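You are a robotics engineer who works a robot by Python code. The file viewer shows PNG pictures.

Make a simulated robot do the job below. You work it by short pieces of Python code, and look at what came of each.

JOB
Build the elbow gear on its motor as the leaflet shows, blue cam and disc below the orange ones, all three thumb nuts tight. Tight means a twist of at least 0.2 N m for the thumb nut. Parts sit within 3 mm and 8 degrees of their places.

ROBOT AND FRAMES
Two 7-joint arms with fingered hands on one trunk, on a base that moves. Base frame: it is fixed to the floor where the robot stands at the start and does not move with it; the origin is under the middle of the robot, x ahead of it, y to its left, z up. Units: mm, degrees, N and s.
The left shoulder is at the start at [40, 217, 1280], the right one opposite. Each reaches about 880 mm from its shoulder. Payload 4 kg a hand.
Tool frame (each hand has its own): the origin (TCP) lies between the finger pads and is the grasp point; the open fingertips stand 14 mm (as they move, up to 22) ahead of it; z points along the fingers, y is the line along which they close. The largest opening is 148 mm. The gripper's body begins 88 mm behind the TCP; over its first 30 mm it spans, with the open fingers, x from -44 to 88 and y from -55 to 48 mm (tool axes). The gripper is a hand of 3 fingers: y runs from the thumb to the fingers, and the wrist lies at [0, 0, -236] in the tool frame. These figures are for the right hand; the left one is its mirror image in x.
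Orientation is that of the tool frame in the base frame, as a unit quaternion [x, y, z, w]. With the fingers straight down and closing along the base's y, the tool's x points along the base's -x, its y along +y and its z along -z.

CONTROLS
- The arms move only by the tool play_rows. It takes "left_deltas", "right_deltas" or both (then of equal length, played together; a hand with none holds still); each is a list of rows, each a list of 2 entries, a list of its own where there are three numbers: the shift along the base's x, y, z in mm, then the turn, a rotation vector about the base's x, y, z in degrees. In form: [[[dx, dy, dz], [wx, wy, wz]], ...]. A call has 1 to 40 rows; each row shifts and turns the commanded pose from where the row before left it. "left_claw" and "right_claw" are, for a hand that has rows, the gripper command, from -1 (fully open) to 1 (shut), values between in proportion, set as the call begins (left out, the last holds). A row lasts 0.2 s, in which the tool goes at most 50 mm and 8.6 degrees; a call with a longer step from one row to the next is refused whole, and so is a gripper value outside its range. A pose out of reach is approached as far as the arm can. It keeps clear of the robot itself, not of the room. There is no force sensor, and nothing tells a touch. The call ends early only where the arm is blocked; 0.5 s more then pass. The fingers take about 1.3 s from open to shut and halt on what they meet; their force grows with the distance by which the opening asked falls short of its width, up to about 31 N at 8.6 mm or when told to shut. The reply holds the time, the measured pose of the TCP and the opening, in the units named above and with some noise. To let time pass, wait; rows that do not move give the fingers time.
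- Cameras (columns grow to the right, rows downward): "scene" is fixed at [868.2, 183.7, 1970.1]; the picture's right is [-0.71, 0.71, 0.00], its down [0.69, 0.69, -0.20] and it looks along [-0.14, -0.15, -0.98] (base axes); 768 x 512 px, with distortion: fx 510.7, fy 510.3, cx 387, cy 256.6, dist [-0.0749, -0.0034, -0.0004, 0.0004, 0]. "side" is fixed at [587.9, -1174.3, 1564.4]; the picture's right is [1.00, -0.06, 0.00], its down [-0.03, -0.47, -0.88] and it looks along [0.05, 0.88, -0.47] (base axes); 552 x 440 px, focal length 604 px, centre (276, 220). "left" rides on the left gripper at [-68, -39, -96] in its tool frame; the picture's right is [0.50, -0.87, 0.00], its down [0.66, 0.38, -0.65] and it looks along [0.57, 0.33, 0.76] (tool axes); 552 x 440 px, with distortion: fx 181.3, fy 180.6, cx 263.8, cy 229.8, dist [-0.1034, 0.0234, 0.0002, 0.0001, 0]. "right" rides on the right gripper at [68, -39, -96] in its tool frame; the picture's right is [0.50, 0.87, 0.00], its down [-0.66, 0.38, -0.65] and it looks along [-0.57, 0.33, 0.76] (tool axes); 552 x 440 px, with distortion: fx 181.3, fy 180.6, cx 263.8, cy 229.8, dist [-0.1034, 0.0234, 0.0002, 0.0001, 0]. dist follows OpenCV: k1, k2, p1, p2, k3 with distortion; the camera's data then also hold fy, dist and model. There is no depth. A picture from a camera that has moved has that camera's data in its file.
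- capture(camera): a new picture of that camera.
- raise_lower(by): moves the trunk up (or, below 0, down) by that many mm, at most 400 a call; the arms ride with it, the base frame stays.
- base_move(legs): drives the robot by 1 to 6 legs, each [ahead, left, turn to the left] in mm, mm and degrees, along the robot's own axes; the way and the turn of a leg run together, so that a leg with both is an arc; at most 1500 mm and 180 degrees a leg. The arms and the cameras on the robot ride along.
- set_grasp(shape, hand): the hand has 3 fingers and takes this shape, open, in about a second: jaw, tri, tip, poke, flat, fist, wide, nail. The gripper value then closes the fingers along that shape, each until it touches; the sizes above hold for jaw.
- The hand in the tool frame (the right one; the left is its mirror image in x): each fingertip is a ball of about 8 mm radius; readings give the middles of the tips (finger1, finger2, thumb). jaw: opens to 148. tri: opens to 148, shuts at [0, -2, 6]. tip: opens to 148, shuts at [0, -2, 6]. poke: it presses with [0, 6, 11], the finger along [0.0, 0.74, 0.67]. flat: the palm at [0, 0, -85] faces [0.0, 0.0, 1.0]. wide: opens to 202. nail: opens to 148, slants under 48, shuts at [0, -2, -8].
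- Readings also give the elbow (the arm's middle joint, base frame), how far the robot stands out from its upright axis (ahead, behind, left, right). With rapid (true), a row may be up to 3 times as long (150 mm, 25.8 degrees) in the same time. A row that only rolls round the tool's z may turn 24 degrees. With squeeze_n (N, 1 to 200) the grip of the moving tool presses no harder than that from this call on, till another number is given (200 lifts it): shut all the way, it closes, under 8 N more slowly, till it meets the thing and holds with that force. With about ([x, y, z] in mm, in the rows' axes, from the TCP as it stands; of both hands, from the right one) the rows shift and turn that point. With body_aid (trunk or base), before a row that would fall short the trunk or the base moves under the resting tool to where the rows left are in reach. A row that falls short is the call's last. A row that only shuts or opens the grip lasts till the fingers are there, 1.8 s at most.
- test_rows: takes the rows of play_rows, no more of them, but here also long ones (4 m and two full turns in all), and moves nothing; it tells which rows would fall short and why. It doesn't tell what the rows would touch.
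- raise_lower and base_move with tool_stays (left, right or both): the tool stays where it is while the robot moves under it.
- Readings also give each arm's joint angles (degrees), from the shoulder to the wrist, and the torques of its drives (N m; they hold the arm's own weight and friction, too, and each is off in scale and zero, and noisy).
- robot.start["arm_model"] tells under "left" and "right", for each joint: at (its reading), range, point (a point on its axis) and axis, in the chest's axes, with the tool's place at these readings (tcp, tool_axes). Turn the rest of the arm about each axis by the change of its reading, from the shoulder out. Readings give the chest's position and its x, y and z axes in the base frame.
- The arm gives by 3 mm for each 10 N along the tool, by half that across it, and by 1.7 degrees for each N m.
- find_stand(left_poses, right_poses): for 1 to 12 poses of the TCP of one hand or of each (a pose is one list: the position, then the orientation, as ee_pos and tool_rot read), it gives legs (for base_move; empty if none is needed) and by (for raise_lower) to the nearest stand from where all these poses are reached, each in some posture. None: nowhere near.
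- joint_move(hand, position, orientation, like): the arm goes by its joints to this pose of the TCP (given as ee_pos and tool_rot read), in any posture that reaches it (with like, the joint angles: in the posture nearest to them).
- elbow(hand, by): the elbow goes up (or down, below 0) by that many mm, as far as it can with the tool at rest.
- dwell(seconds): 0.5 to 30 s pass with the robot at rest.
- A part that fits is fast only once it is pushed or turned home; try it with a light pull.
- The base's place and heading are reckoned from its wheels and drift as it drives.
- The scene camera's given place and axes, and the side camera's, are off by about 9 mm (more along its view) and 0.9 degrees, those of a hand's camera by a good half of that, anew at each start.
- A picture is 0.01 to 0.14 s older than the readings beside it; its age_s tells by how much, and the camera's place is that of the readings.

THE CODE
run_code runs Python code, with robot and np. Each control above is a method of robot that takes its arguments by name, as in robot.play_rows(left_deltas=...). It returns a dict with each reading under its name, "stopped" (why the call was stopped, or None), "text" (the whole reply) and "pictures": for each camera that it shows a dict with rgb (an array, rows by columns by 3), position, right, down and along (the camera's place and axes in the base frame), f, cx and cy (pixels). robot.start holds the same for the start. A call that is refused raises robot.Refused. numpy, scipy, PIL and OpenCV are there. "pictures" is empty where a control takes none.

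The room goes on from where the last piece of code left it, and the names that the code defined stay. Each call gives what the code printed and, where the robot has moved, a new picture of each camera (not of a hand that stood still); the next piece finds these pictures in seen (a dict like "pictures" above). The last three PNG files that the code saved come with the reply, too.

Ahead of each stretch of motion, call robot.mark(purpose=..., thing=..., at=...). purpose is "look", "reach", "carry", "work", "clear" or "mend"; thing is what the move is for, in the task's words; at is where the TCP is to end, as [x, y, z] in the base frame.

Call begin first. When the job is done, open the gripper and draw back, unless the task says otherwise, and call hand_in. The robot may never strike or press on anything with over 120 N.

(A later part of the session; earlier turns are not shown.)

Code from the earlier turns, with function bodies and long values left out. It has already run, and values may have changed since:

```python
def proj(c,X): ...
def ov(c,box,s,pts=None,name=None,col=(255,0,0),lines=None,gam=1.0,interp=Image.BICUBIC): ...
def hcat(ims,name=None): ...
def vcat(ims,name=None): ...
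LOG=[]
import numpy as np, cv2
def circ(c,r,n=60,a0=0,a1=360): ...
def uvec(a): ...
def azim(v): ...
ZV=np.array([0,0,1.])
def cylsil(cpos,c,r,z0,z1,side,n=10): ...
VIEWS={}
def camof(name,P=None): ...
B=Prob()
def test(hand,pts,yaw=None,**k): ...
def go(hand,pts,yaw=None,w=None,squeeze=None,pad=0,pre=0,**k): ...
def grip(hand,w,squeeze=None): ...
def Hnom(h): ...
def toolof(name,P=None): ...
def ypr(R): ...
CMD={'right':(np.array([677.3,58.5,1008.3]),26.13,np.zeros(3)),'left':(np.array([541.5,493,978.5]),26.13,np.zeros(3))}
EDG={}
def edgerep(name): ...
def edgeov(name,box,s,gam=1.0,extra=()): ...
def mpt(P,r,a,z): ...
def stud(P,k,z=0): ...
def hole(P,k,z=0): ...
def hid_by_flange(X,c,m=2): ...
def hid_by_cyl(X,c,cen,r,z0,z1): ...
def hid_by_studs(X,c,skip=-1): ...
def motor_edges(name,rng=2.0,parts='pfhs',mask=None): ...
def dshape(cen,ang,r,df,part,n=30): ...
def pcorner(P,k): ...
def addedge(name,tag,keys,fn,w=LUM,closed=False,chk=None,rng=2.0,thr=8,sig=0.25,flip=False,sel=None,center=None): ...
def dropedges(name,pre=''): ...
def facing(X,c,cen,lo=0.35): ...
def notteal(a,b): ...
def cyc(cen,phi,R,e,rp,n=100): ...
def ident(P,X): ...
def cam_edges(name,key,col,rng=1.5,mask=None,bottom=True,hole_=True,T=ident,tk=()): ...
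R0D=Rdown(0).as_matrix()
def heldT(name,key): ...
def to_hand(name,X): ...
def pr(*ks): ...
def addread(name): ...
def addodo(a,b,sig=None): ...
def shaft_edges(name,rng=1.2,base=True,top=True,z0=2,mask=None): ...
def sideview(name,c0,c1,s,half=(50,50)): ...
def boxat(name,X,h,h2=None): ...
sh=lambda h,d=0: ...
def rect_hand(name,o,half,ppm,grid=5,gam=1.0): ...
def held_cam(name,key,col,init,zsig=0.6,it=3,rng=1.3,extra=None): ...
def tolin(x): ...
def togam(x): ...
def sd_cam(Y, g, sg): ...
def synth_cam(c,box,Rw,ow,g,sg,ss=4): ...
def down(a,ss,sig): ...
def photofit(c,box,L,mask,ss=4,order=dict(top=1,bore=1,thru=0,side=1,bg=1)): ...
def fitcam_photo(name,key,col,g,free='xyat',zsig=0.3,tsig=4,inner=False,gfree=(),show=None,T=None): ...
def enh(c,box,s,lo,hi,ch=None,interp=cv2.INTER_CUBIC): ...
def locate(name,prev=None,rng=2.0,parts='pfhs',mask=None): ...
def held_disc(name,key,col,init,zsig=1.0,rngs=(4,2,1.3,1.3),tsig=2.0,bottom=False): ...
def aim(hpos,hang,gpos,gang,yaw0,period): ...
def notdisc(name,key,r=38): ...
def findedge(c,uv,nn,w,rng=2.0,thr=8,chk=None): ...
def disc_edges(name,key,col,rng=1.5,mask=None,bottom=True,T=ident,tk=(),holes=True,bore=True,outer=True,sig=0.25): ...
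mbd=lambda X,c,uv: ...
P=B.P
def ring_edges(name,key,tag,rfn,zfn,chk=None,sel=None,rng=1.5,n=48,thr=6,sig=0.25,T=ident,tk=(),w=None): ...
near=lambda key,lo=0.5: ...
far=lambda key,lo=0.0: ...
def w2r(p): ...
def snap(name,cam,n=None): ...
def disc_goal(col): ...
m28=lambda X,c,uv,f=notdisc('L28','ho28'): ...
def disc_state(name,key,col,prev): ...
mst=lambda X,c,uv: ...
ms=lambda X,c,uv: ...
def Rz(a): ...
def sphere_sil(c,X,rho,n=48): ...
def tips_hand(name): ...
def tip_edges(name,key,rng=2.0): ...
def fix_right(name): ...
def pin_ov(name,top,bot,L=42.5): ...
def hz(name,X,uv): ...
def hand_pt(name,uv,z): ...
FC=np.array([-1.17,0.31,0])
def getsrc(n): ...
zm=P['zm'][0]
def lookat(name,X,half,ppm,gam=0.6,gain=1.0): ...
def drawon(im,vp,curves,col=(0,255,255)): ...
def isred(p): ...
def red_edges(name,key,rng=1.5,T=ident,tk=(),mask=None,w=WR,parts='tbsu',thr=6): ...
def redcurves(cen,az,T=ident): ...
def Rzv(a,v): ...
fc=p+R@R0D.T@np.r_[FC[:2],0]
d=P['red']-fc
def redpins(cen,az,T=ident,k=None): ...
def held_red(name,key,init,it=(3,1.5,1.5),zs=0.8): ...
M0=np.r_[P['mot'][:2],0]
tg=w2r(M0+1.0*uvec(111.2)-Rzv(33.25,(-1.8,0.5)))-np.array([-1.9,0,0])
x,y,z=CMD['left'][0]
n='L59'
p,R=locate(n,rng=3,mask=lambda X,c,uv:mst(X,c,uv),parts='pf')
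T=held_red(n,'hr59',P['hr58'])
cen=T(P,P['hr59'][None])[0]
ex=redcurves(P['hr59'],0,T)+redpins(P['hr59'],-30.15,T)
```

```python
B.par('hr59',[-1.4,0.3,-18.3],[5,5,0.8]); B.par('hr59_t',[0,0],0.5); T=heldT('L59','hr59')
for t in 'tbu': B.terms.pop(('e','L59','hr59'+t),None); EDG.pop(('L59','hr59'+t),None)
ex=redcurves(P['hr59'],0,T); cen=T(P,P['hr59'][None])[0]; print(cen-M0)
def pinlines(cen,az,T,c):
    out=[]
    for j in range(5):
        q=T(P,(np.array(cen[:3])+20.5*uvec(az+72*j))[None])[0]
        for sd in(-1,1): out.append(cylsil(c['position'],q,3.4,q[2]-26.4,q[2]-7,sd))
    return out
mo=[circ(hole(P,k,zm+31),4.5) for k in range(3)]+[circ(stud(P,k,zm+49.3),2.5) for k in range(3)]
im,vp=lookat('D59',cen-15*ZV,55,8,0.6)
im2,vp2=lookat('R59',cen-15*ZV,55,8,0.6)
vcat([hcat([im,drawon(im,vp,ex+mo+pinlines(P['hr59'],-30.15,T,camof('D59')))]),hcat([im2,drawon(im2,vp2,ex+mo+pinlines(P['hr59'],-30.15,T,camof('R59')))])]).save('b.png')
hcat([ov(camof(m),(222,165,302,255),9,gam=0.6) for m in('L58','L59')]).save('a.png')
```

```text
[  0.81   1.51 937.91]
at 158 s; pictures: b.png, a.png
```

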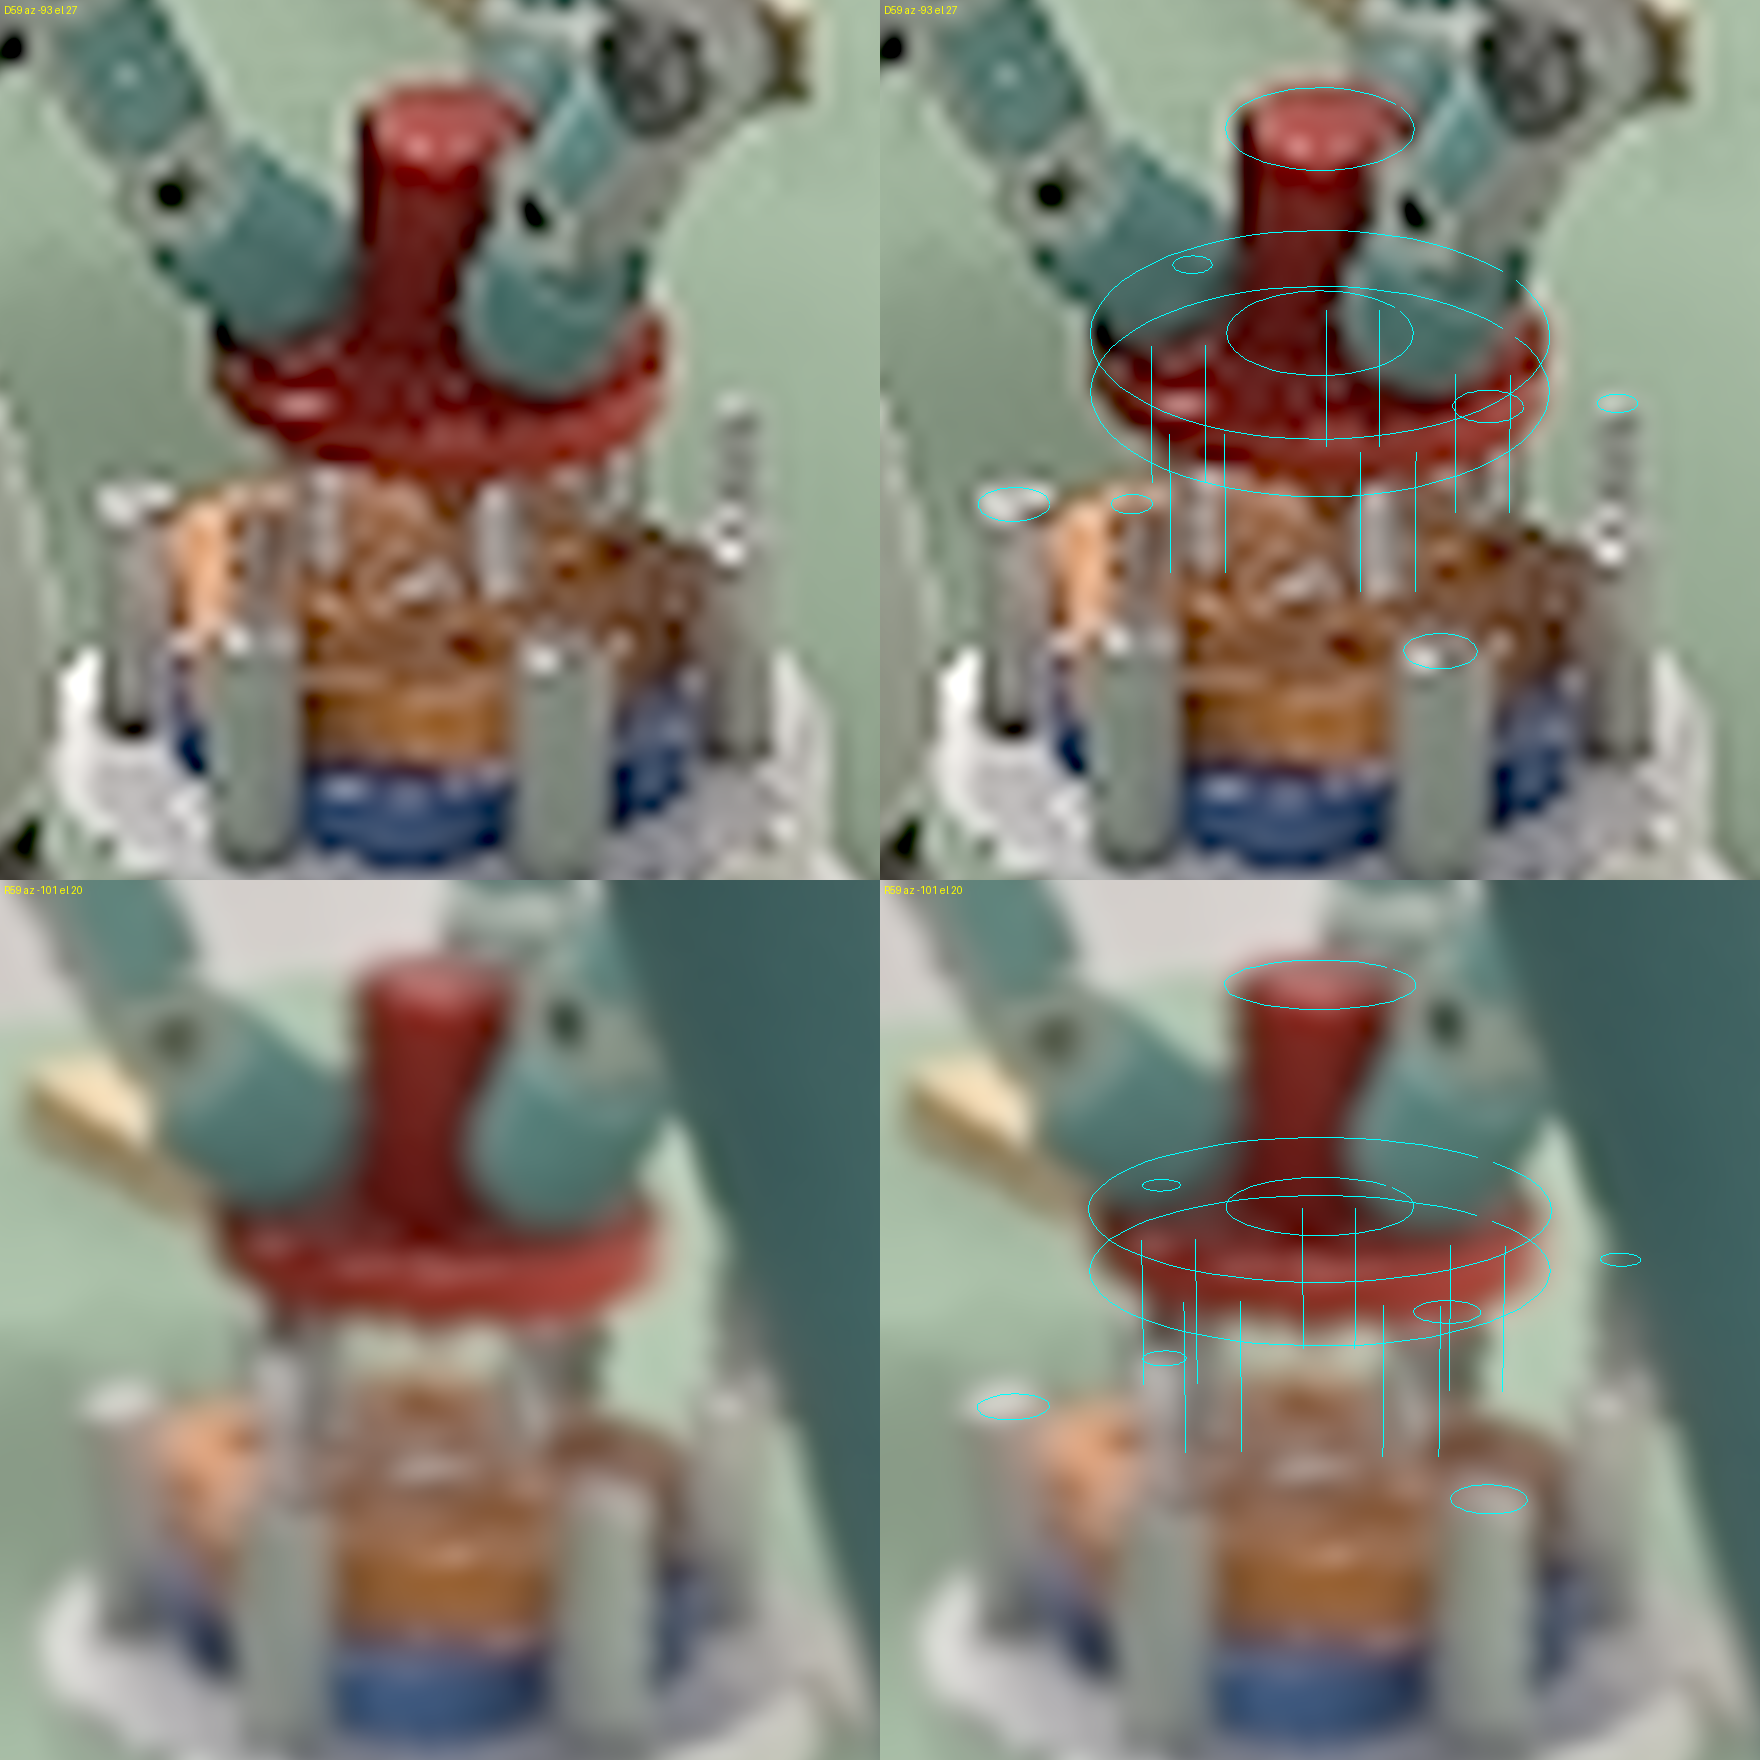

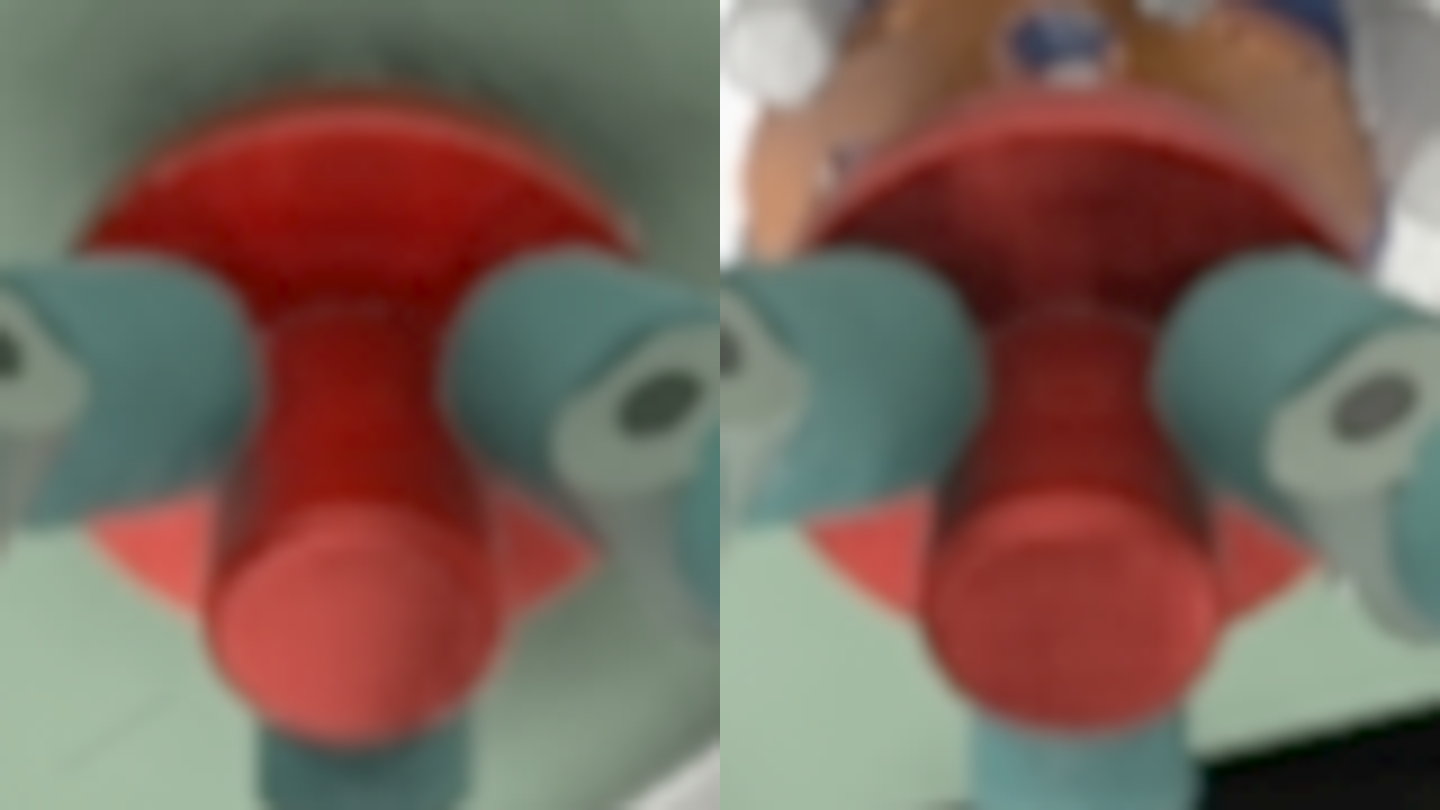

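```python
x,y,z=CMD['left'][0]
r=go('left',[[x-0.3,y-0.4,z-10],[x-0.2,y-1.1,z-16.5]],step=4.5)
snap('L60','left'); snap('D60','side',16); n='L60'
p,R=locate(n,rng=3,mask=mst,parts='pf'); edgerep(n)
T=heldT(n,'hr59'); ex=redcurves(P['hr59'],0,T); cen=T(P,P['hr59'][None])[0]; print(cen-M0)
im,vp=lookat('D60',cen-15*ZV,55,7,0.6)
hcat([ov(camof(m),(222,155,302,255),7.7,gam=0.6) for m in('L59','L60')]+[drawon(im,vp,ex+mo)]).save('a.png')
```

```text
stopped None t 159.1 base [238.1, -62.5, 3.7] chest [246.4, -65.5, 1071.2]
left [648.3  52.2 939.6] yaw,ty,tx [33.83  0.03  0.11] open 19.5 elbow [582.4, 325.4, 1163.1]
   q [105.5, 28.8, -89.4, 115.0, -111.0, 111.8, -9.6] tau [18.21, 0.14, 6.61, -2.32, -0.17, -0.17, -0.04] tips [[-15.6, 8.2, 6.1], [15.8, 8.1, 4.6], [-0.3, -18.0, 5.4]]
   rows 5 cmd [649.45  51.27 937.  ] 33.5 meas-cmd [-1.15  0.93  2.6 ]
L60 tool from camera [648.2   49.82 939.46] [33.5  -0.02  0.09] (reckoned)-cmd [-1.97  0.39  2.46]
L60 tool [648.28  50.31 939.95] [33.46  0.02  0.09] -cmd [-1.17 -0.96  2.95] sd [0.17 0.15 0.1 ]
L60 pl0:50 -0.00/0.11 pl1:50 +0.01/0.17 pl2:32 -0.04/0.18 pl3:11 -0.02/0.12 fl:41 +0.13/0.50
[ -0.11   0.79 921.65]
at 159 s; pictures: scene, left, side
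```

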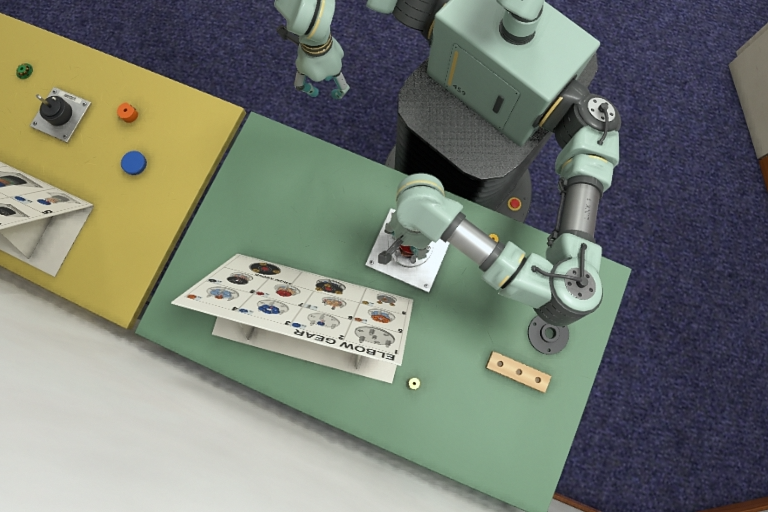

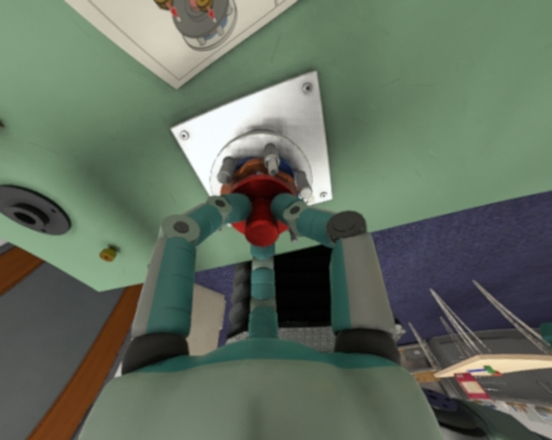

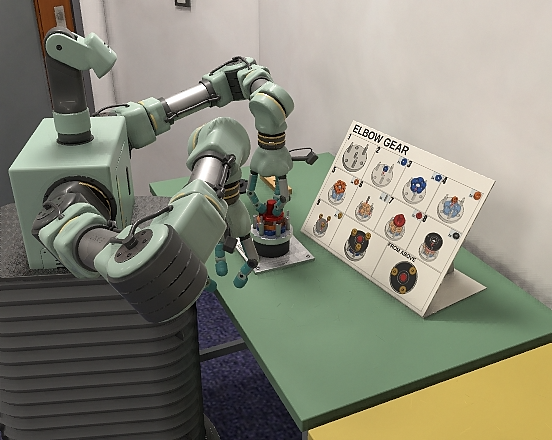

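```python
hcat([ov(camof(m),(222,155,302,255),7,gam=0.6) for m in('L59','L60')]+[drawon(im,vp,ex+mo)]).save('c.png')
```

```text
at 159 s; pictures: c.png
```

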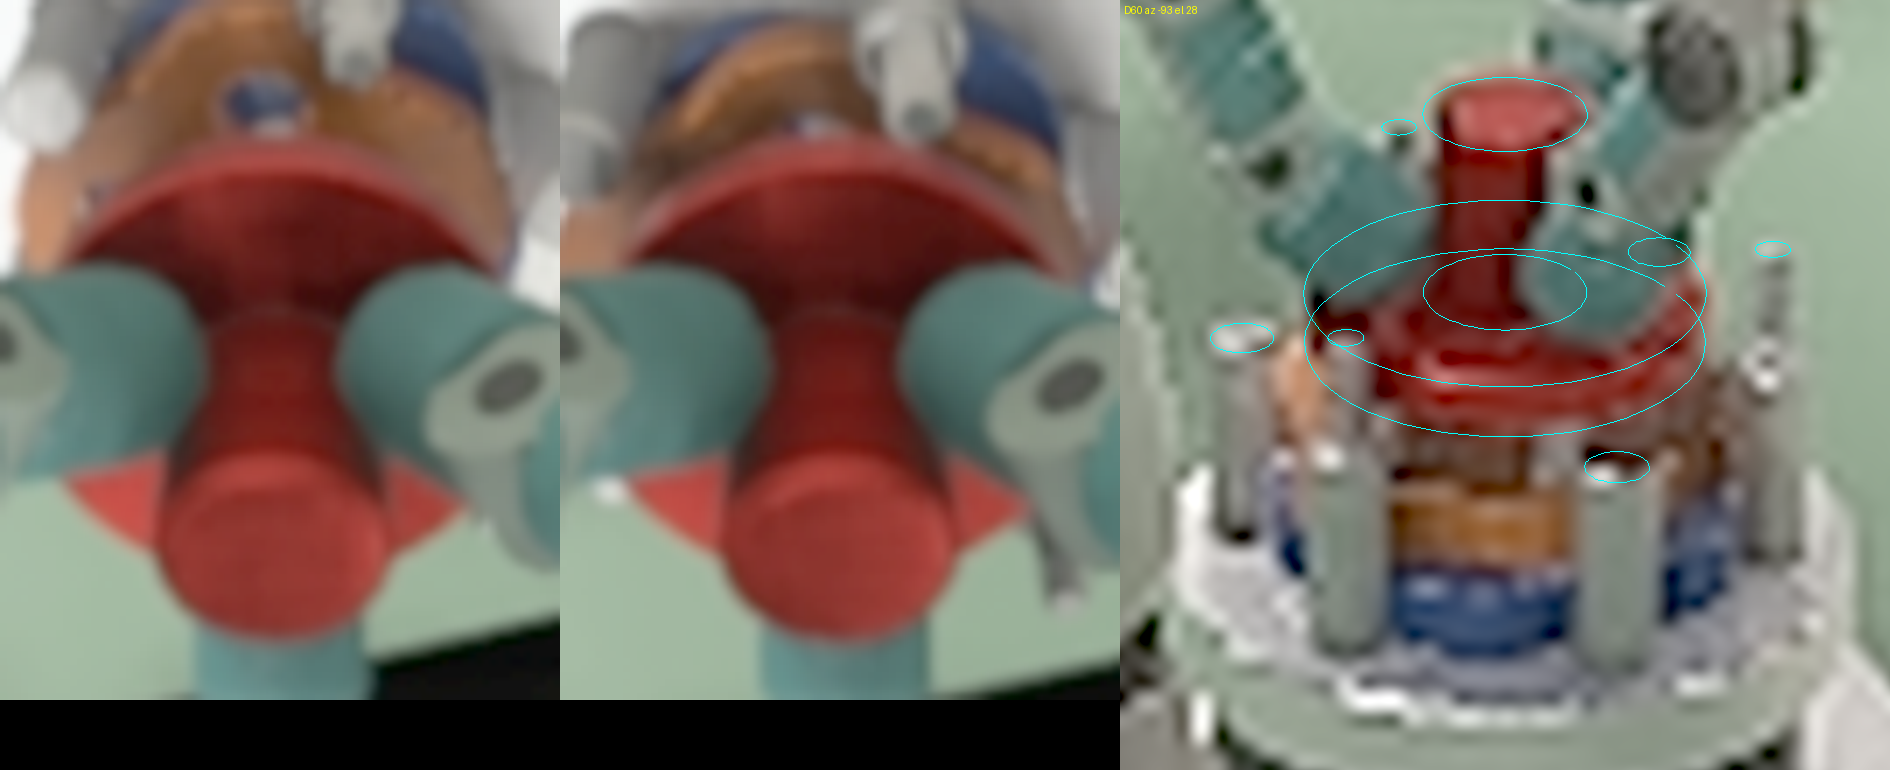

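```python
x,y,z=CMD['left'][0]
r=go('left',[[x+0.7,y-1.1,z-1.2],[x+0.8,y-1.2,z-7]],step=2.5)
snap('L61','left'); snap('D61','side',16); n='L61'
p,R=locate(n,rng=3,mask=mst,parts='pf'); edgerep(n)
T=heldT(n,'hr59'); ex=redcurves(P['hr59'],0,T); cen=T(P,P['hr59'][None])[0]; print(cen-M0)
im,vp=lookat('D61',cen-15*ZV,50,7,0.6)
hcat([ov(camof(m),(222,155,302,255),7,gam=0.6) for m in('L60','L61')]+[drawon(im,vp,ex+mo)]).save('d.png')
```

```text
stopped None t 160.0 base [238.1, -62.5, 3.7] chest [246.2, -65.2, 1071.2]
left [649.1  50.7 935. ] yaw,ty,tx [33.83  0.03  0.11] open 18.1 elbow [581.1, 320.6, 1159.0]
   q [104.9, 28.5, -89.6, 115.0, -111.4, 111.3, -9.1] tau [17.52, -1.34, 6.53, -2.11, -0.07, -0.38, -0.06] tips [[-12.6, 4.7, 4.6], [14.3, 8.3, 5.1], [0.2, -14.2, 3.9]]
   rows 4 cmd [650.25  50.07 930.  ] 33.5 meas-cmd [-1.15  0.63  5.  ]
L61 tool from camera [649.26  49.05 934.5 ] [33.6  -0.06  0.2 ] (reckoned)-cmd [-1.7   0.82  4.5 ]
L61 tool [649.05  48.85 934.53] [33.54 -0.02  0.14] -cmd [-1.21 -1.22  4.53] sd [0.16 0.15 0.1 ]
L61 pl0:50 -0.01/0.14 pl1:50 +0.01/0.20 pl2:34 -0.03/0.11 pl3:13 -0.02/0.11 fl:38 +0.28/0.50
[  0.67  -0.66 916.23]
at 160 s; pictures: scene, left, side, d.png
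```

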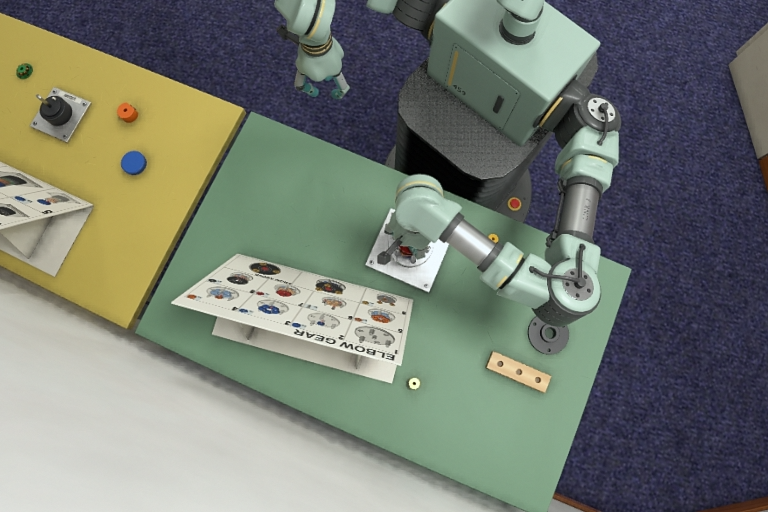

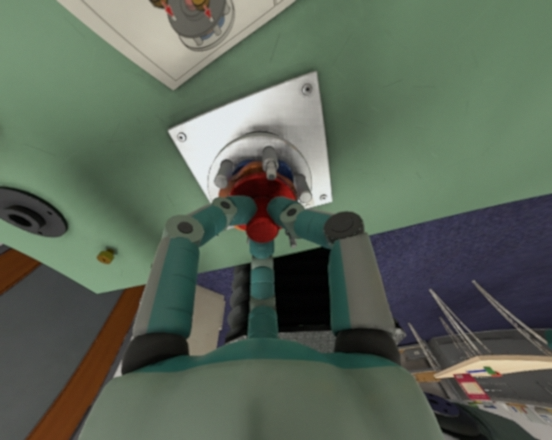

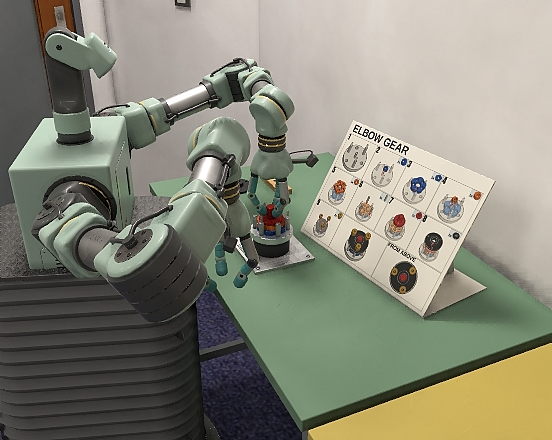

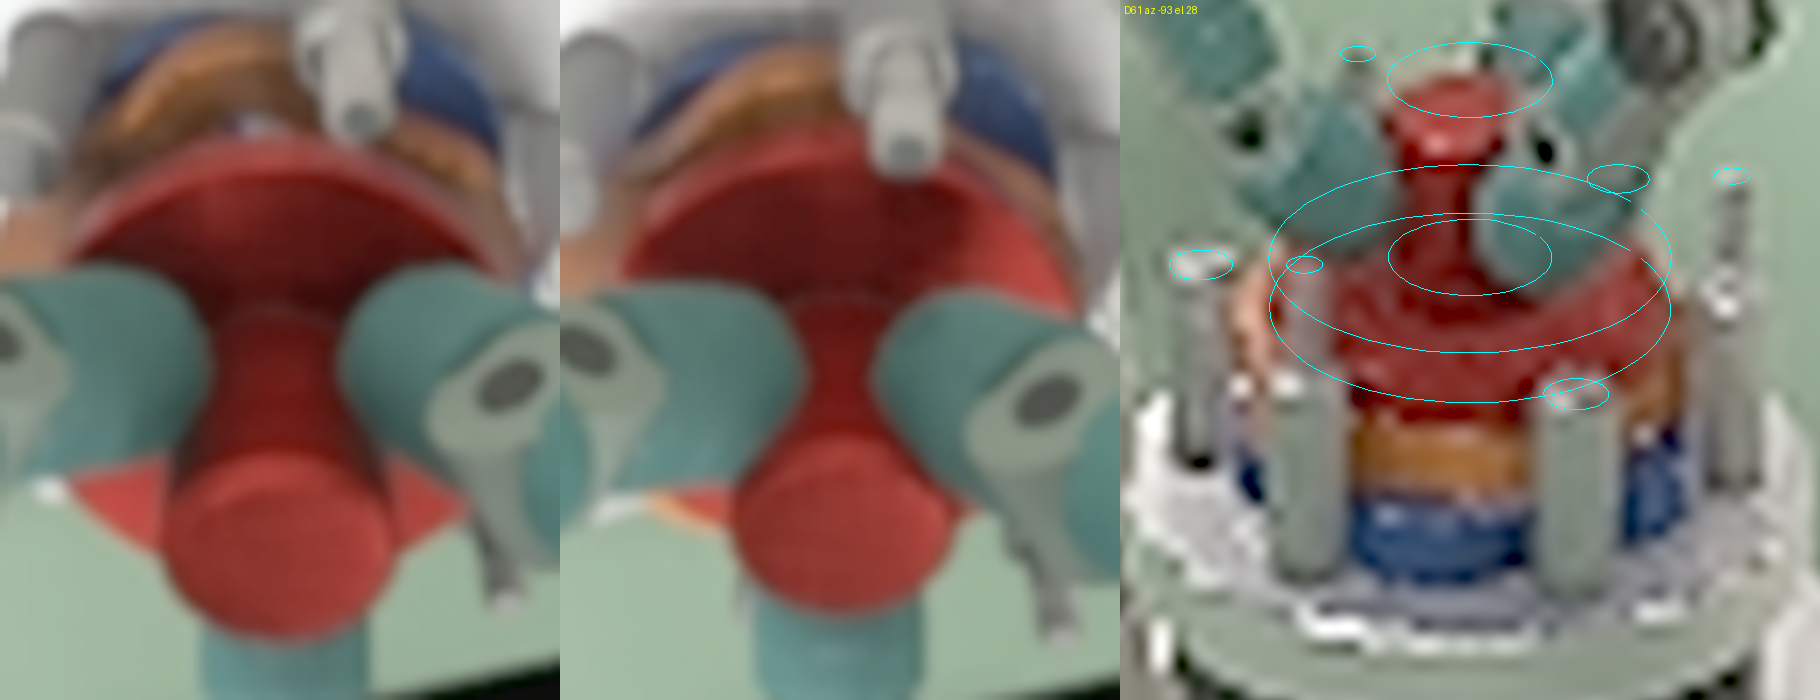

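```python
print(LOG[-1]['text'] if 'text' in LOG[-1] else LOG[-1].keys())
snap('R61','right',16); snap('S61','scene',8)
seat=np.r_[P['mot'][:2],zm+22+7.2]; ex=redcurves(seat,0)
ims=[]
for m in ('D60','D61','R61'):
    im,vp=lookat(m,seat,60,5,0.6); ims.append(vcat([im,drawon(im,vp,ex+mo)]))
hcat(ims).save('e.png')
edgeov('L61',(212,140,312,255),8,gam=0.6,extra=ex).save('f.png')
```

```text
clock: 160.0
left_ee_pos: [649.1, 50.7, 935.0]
left_tool_rot: [-0.291, 0.957, 0.001, 0.0]
left_opening: 18.1
left_shape: jaw
left_fingertips: [[-12.6, 4.7, 4.6], [14.3, 8.3, 5.1], [0.2, -14.2, 3.9]]
left_joint angles: [104.9, 28.5, -89.6, 115.0, -111.4, 111.3, -9.1]
left_joint torques: [17.52, -1.34, 6.53, -2.11, -0.07, -0.38, -0.06]
left_elbow: [581.1, 320.6, 1159.0]
right_ee_pos: [546.6, -309.7, 990.3]
right_tool_rot: [-0.569, 0.822, 0.002, -0.002]
right_opening: 32.8
right_shape: jaw
right_fingertips: [[21.7, 12.5, 5.8], [-22.1, 11.9, 6.4], [0.4, -25.7, 6.0]]
right_joint angles: [122.0, 62.0, -89.9, 138.0, -99.7, 120.4, 61.1]
right_joint torques: [7.56, -5.45, 4.06, -5.48, -0.1, 0.06, -0.27]
right_elbow: [480.4, -574.1, 1176.6]
left joints allow a turn about the tool's z of: [160.0, -210.0]
trunk travel left (down, up): [-241.0, 265.0]
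robot x, y, heading: [238.1, -62.5, 3.7]
stands out: [522.0, 276.0, 423.0, 589.0]
chest position: [246.2, -65.2, 1071.2]
chest axes: [[0.9981, 0.0607, -0.0038], [-0.0607, 0.9982, 0.0006], [0.0039, -0.0004, 1.0]]
R61 tool from camera [ 547.33 -308.79  989.72] [69.14  0.33  0.11] (reckoned)-cmd [-0.33 -1.46 -1.28]
at 160 s; pictures: e.png, f.png
```

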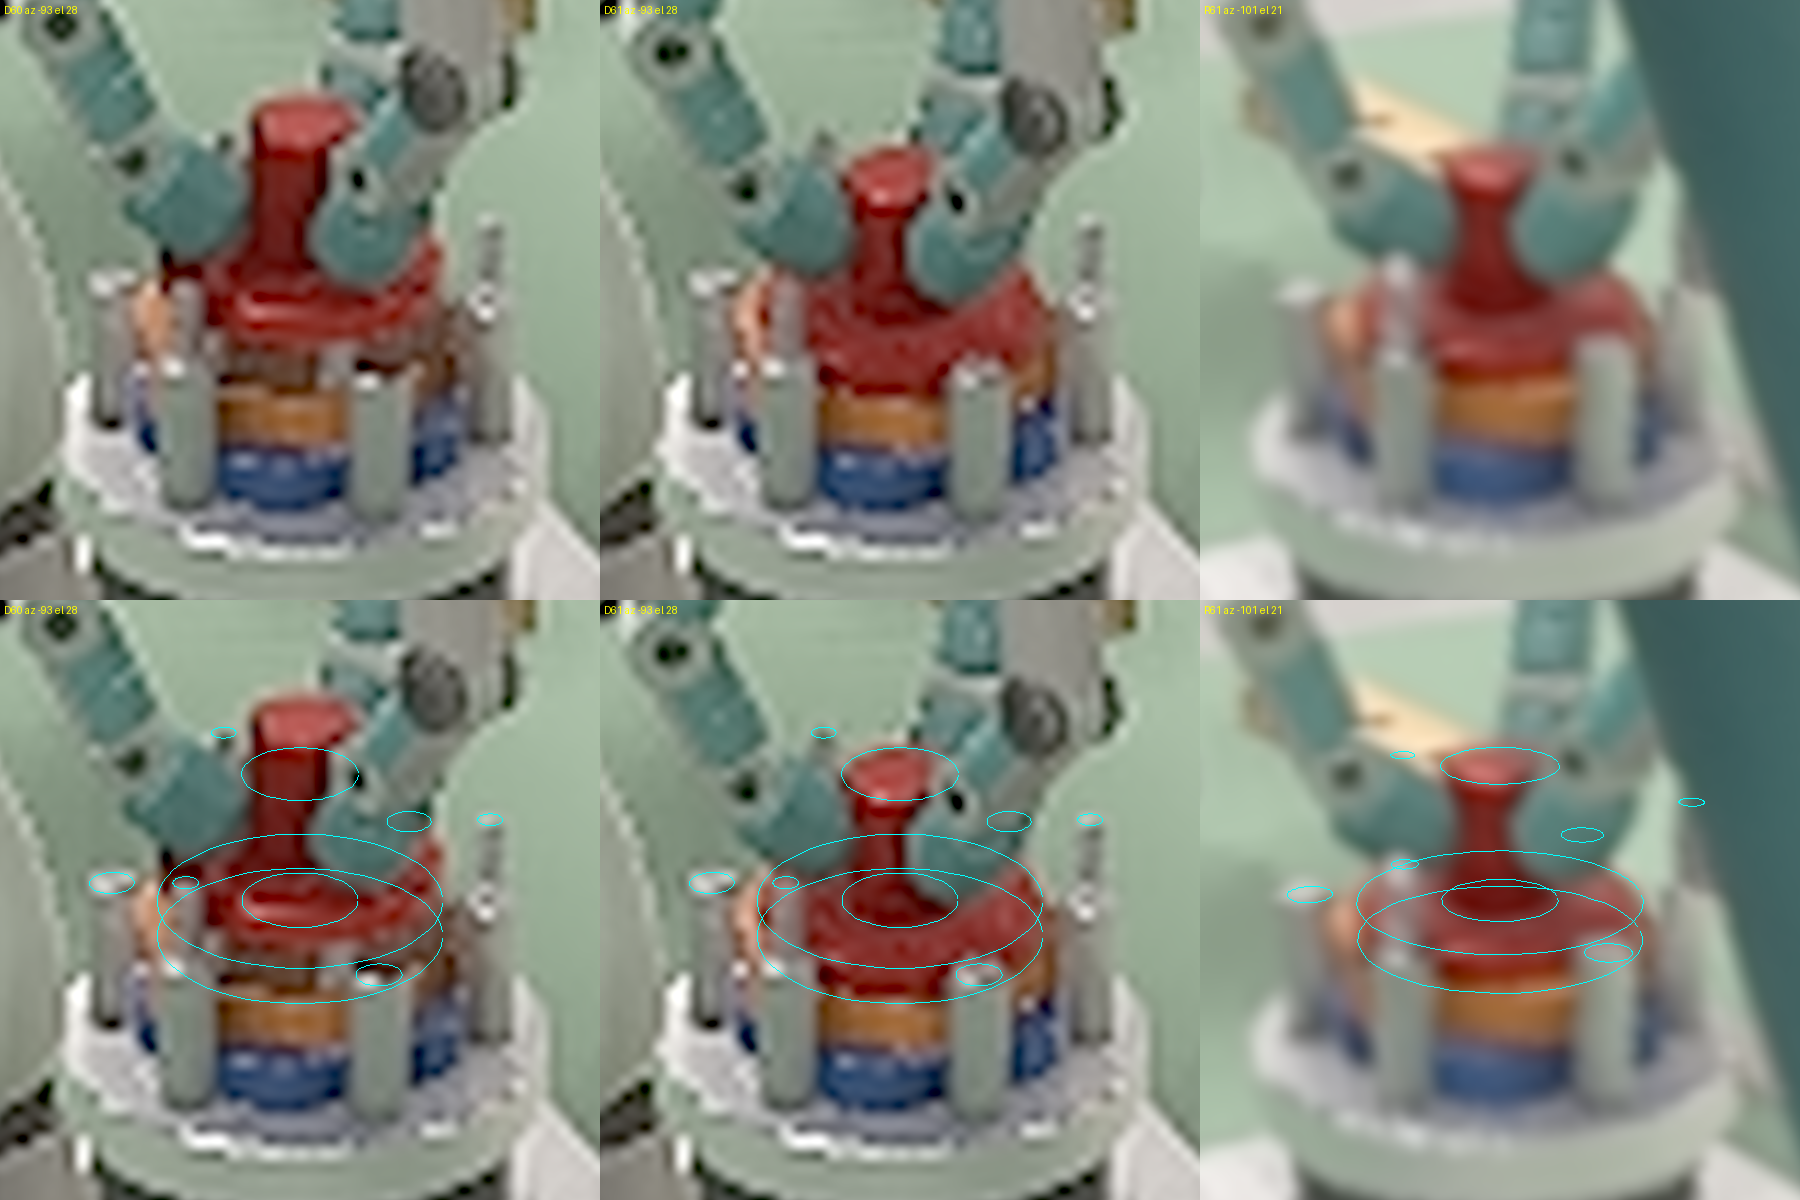

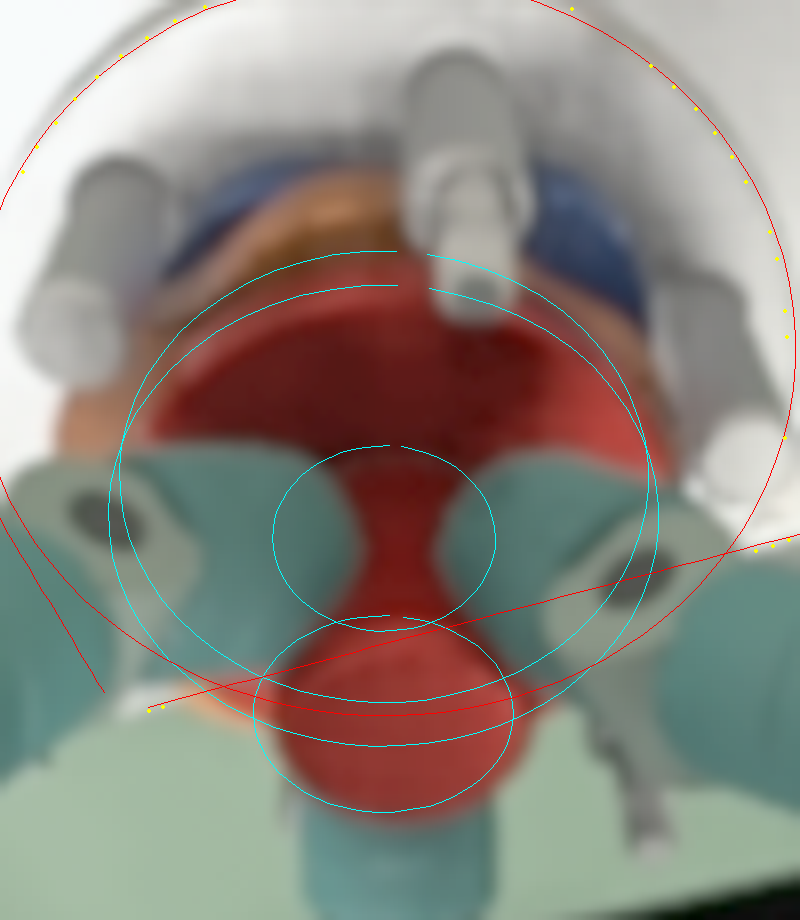

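```python
def disccurves(o='ods',b='bds'):
    g=P['discg']; out=[]
    for key,off in((b,0),(o,36)):
        X=cyc(P[key][:3],P[key][3]+off,38.,g[0],g[1],140); out.append(np.vstack([X,X[:1]]))
    return out
hcat([edgeov(m,(212,140,312,225),8,gam=0.6,extra=disccurves()) for m in ('L60','L61')]).save('e.png')
for i in range(3):
    r=robot.capture(camera='left'); print(r.get('clock'),r.get('left_fingertips'),r.get('left_opening'),r.get('left_ee_pos'),r.get('left_joint torques'))
```

```text
None None None None None
None None None None None
None None None None None
at 160 s; pictures: e.png
```

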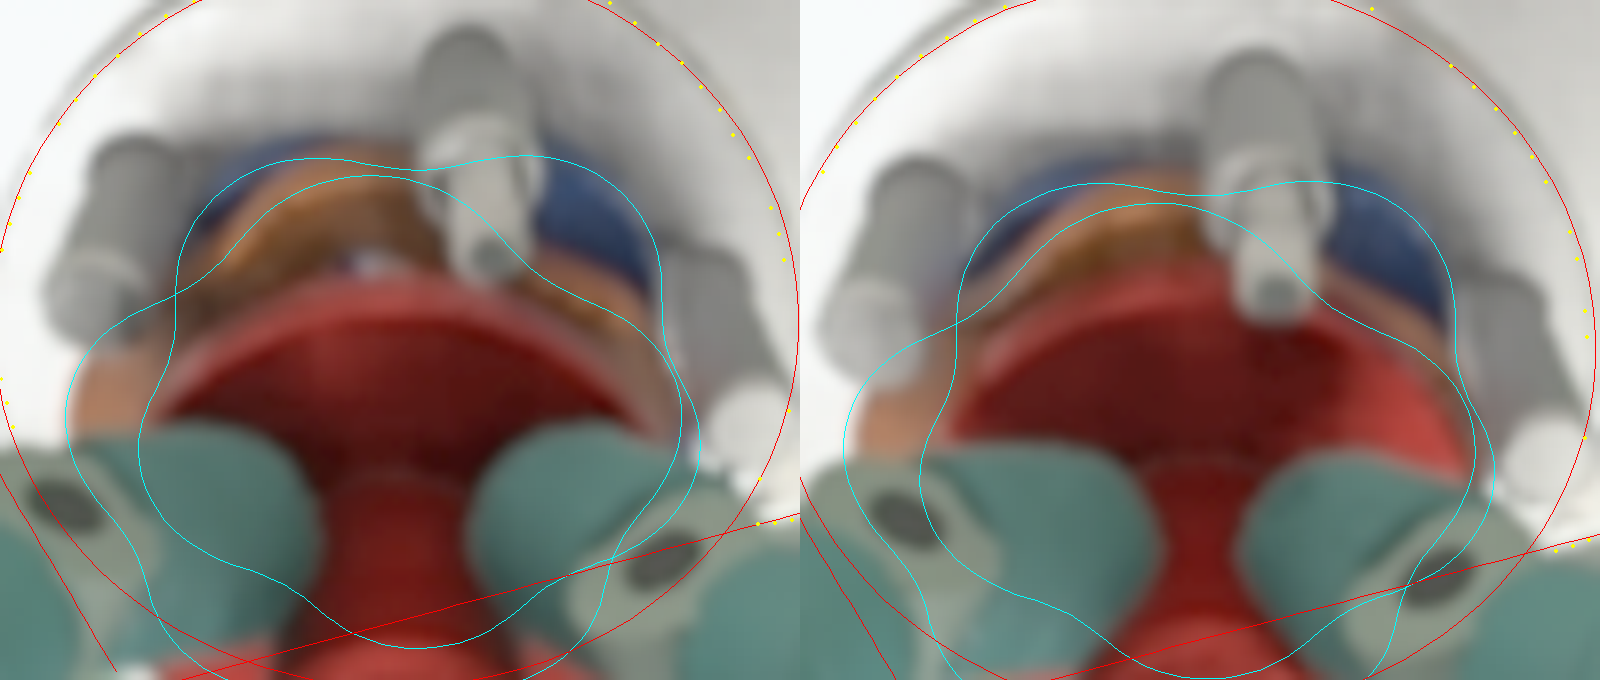

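```python
x,y,z=CMD['left'][0]
robot.mark(purpose='clear',thing='red output',at=[x,y,968])
r=go('left',[[x-0.7,y+0.5,968]],w=34,pre=3,step=12)
snap('L62','left'); snap('D62','side',16); snap('R62','right',16); n='L62'
p,R=locate(n,rng=3,mask=mst,parts='pf'); edgerep(n)
ex=redcurves(seat,0); ims=[]
for m in ('D62','R62'):
    im,vp=lookat(m,seat,60,6,0.6); ims.append(drawon(im,vp,ex+mo))
hcat([edgeov(n,boxat(n,seat,45),8,gam=0.6,extra=ex[:3])]+ims).save('g.png')
```

```text
stopped None t 162.5 base [238.1, -62.5, 3.7] chest [246.2, -65.6, 1071.2]
left [647.4  50.7 970.5] yaw,ty,tx [33.83  0.03  0.11] open 34.2 elbow [576.4, 321.2, 1181.2]
   q [109.2, 28.4, -88.4, 112.8, -108.3, 114.3, -12.3] tau [18.68, 0.0, 6.37, -3.15, -0.01, -0.01, -0.13] tips [[-21.5, 11.6, 5.8], [21.8, 11.8, 6.3], [-0.4, -25.1, 5.9]]
   rows 7 cmd [649.55  50.57 968.  ] 33.5 meas-cmd [-2.15  0.13  2.5 ]
L62 tool from camera [648.2   49.19 972.44] [33.48 -0.03  0.24] (reckoned)-cmd [-2.06  0.46  4.44]
R62 tool from camera [ 547.43 -309.15  989.55] [69.14  0.33  0.13] (reckoned)-cmd [-0.22 -1.83 -1.45]
L62 tool [648.16  49.83 971.45] [33.49  0.02  0.12] -cmd [-1.39 -0.74  3.45] sd [0.2  0.18 0.13]
L62 pl0:50 +0.05/0.11 pl1:50 -0.04/0.08 pl2:34 -0.05/0.09 pl3:10 -0.02/0.10 fl:35 +0.26/0.39
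at 163 s; pictures: scene, left, side
```

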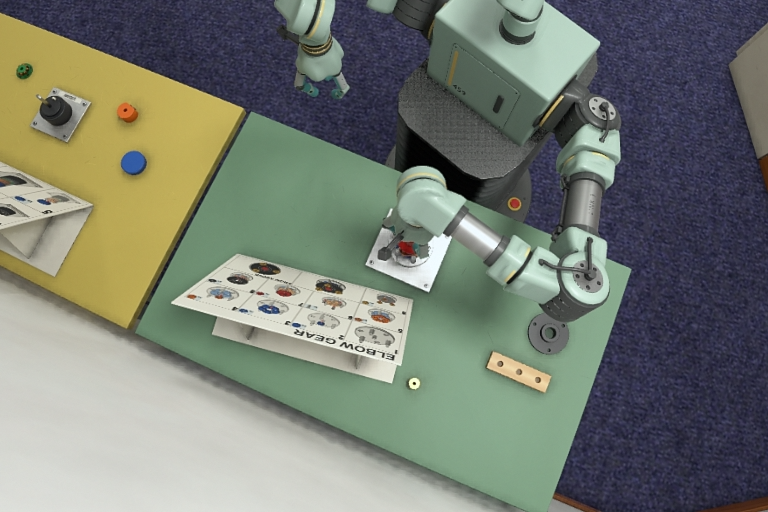

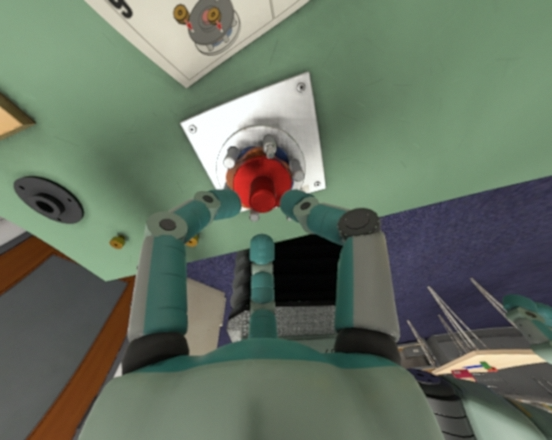

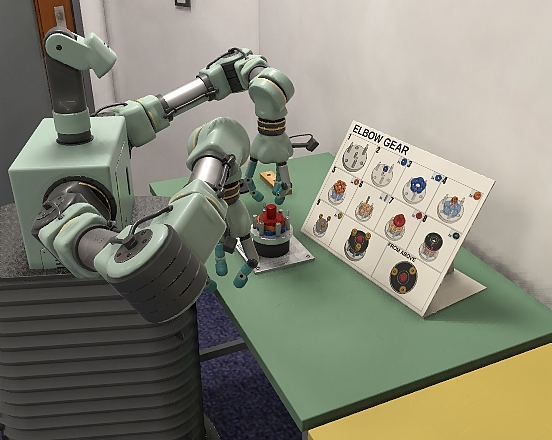

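```python
ims=[]
for m in ('D62','R62'):
    im,vp=lookat(m,seat,55,5.5,0.6); ims.append(drawon(im,vp,ex+mo))
hcat([edgeov(n,boxat(n,seat,42),8,gam=0.6,extra=ex[:3])]+ims).save('g.png')
B.par('rs_',seat,[5,5,1.0])
for rg in (3,1.5,1.5):
    red_edges('L62','rs_',rg,parts='tu',mask=mst); red_edges('D62','rs_',rg,parts='us'); red_edges('R62','rs_',rg,parts='us'); B.solve(['rs_'])
print(P['rs_']-seat)
```

```text
[-0.35 -1.5   1.58]
at 163 s; pictures: g.png
```

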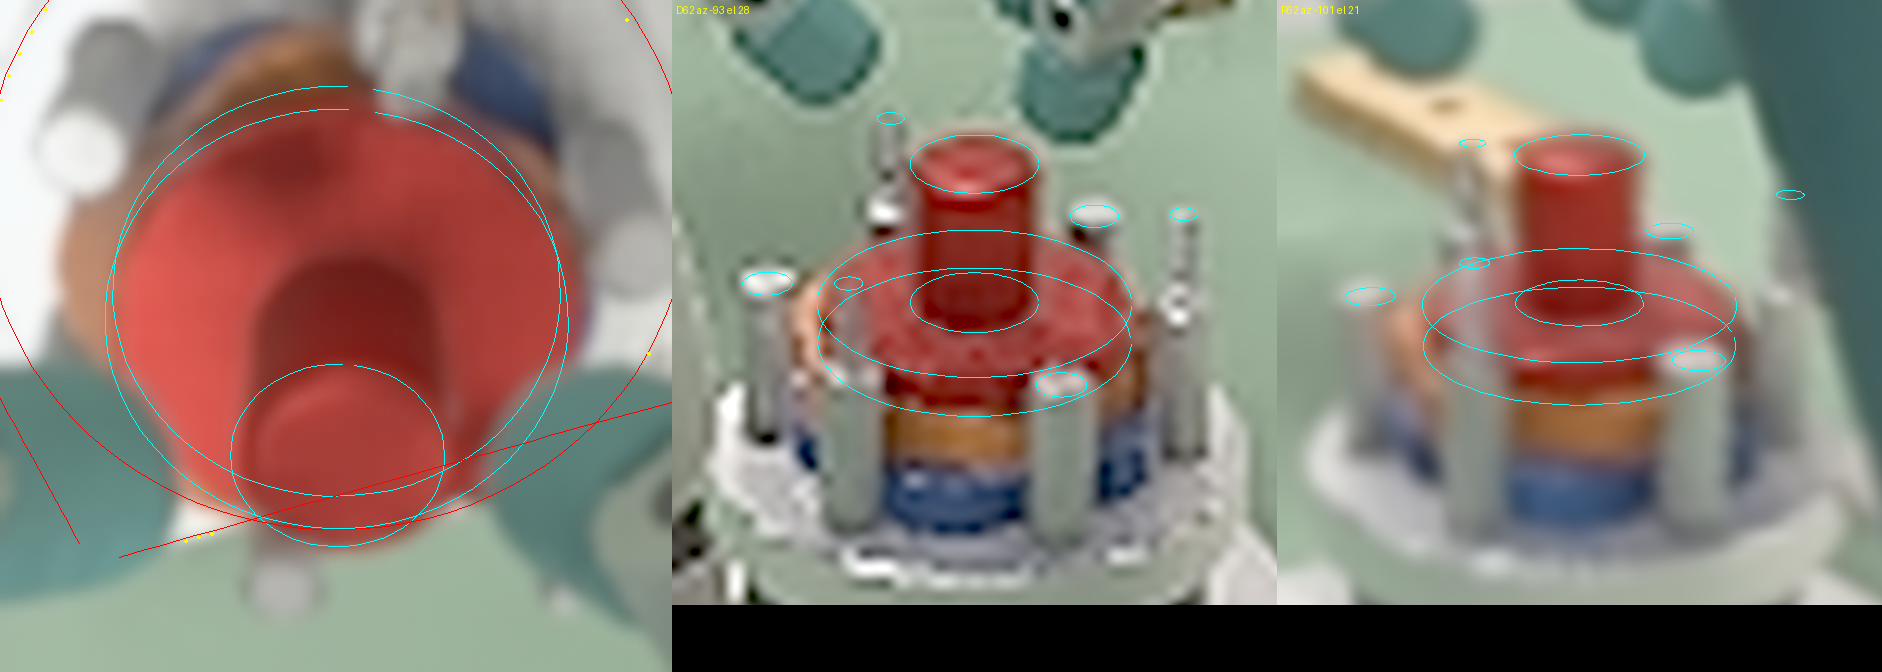

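```python
pr('p_hub','p_c1','p_c2','p_c3')
def viewsof(C,minsc=0.6):
    out=[]
    for n in VIEWS:
        c=camof(n); d=C-c['position']; L=np.linalg.norm(d)
        if d@c['along']<0.45*L: continue
        u,v=proj(c,C)[0]; H,W=c['rgb'].shape[:2]
        if not(10<u<W-10 and 10<v<H-10): continue
        sc=np.linalg.norm(proj(c,C+np.cross(d/L,ZV)/np.linalg.norm(np.cross(d/L,ZV)))[0]-[u,v])
        if sc>minsc: out.append((n,round(L),round(np.degrees(np.arcsin(-d[2]/L))),round(azim(-d)),round(float(sc),2)))
    return out
CH=P['p_hub']-8*ZV; print(viewsof(CH))
```

```text
p_hub [564.81 407.13 838.21] sd None
   p_c1 [571.73 369.78 827.93] sd None
   p_c2 [528.01 419.75 827.93] sd None
   p_c3 [593.15 432.47 827.94] sd None
[('L2', 270, 69, 53, 0.85), ('R21', 443, 25, -66, 0.77), ('R22', 438, 24, -65, 0.85), ('R23', 436, 23, -65, 0.87), ('R24', 471, 29, -67, 0.63), ('L25', 269, 69, 51, 0.84), ('L26', 337, 21, 5, 0.6), ('L27', 331, 19, 5, 0.62), ('L28', 452, 30, -65, 0.83), ('L29', 442, 28, -65, 0.89), ('L30', 438, 26, -65, 0.96), ('L31', 432, 25, -65, 1.07), ('L32', 452, 31, -64, 0.72), ('L33', 268, 37, -14, 0.69), ('L34', 259, 33, -13, 0.72), ('L35', 258, 33, -14, 0.73), ('L36', 281, 40, -13, 0.66), ('L43', 240, 36, -2, 0.77), ('L44', 241, 36, -2, 0.77), ('L49', 227, 51, 62, 0.97), ('L50', 203, 45, 62, 1.12), ('L51', 203, 45, 61, 1.13), ('L59', 452, 30, -65, 0.83), ('L60', 445, 28, -65, 0.91), ('L61', 443, 28, -65, 0.95), ('L62', 461, 32, -65, 0.78)]
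at 163 s; pictures: none, as the robot has not moved
```

```python
ims=[lookat(n,CH,60,4,0.55)[0] for n in ('L2','L25','R23','L27','L31','L35','L43','L49','L50','L61','S61','S0')]
vcat([hcat(ims[i:i+4]) for i in (0,4,8)]).save('b.png')
```

```text
at 163 s; pictures: b.png
```

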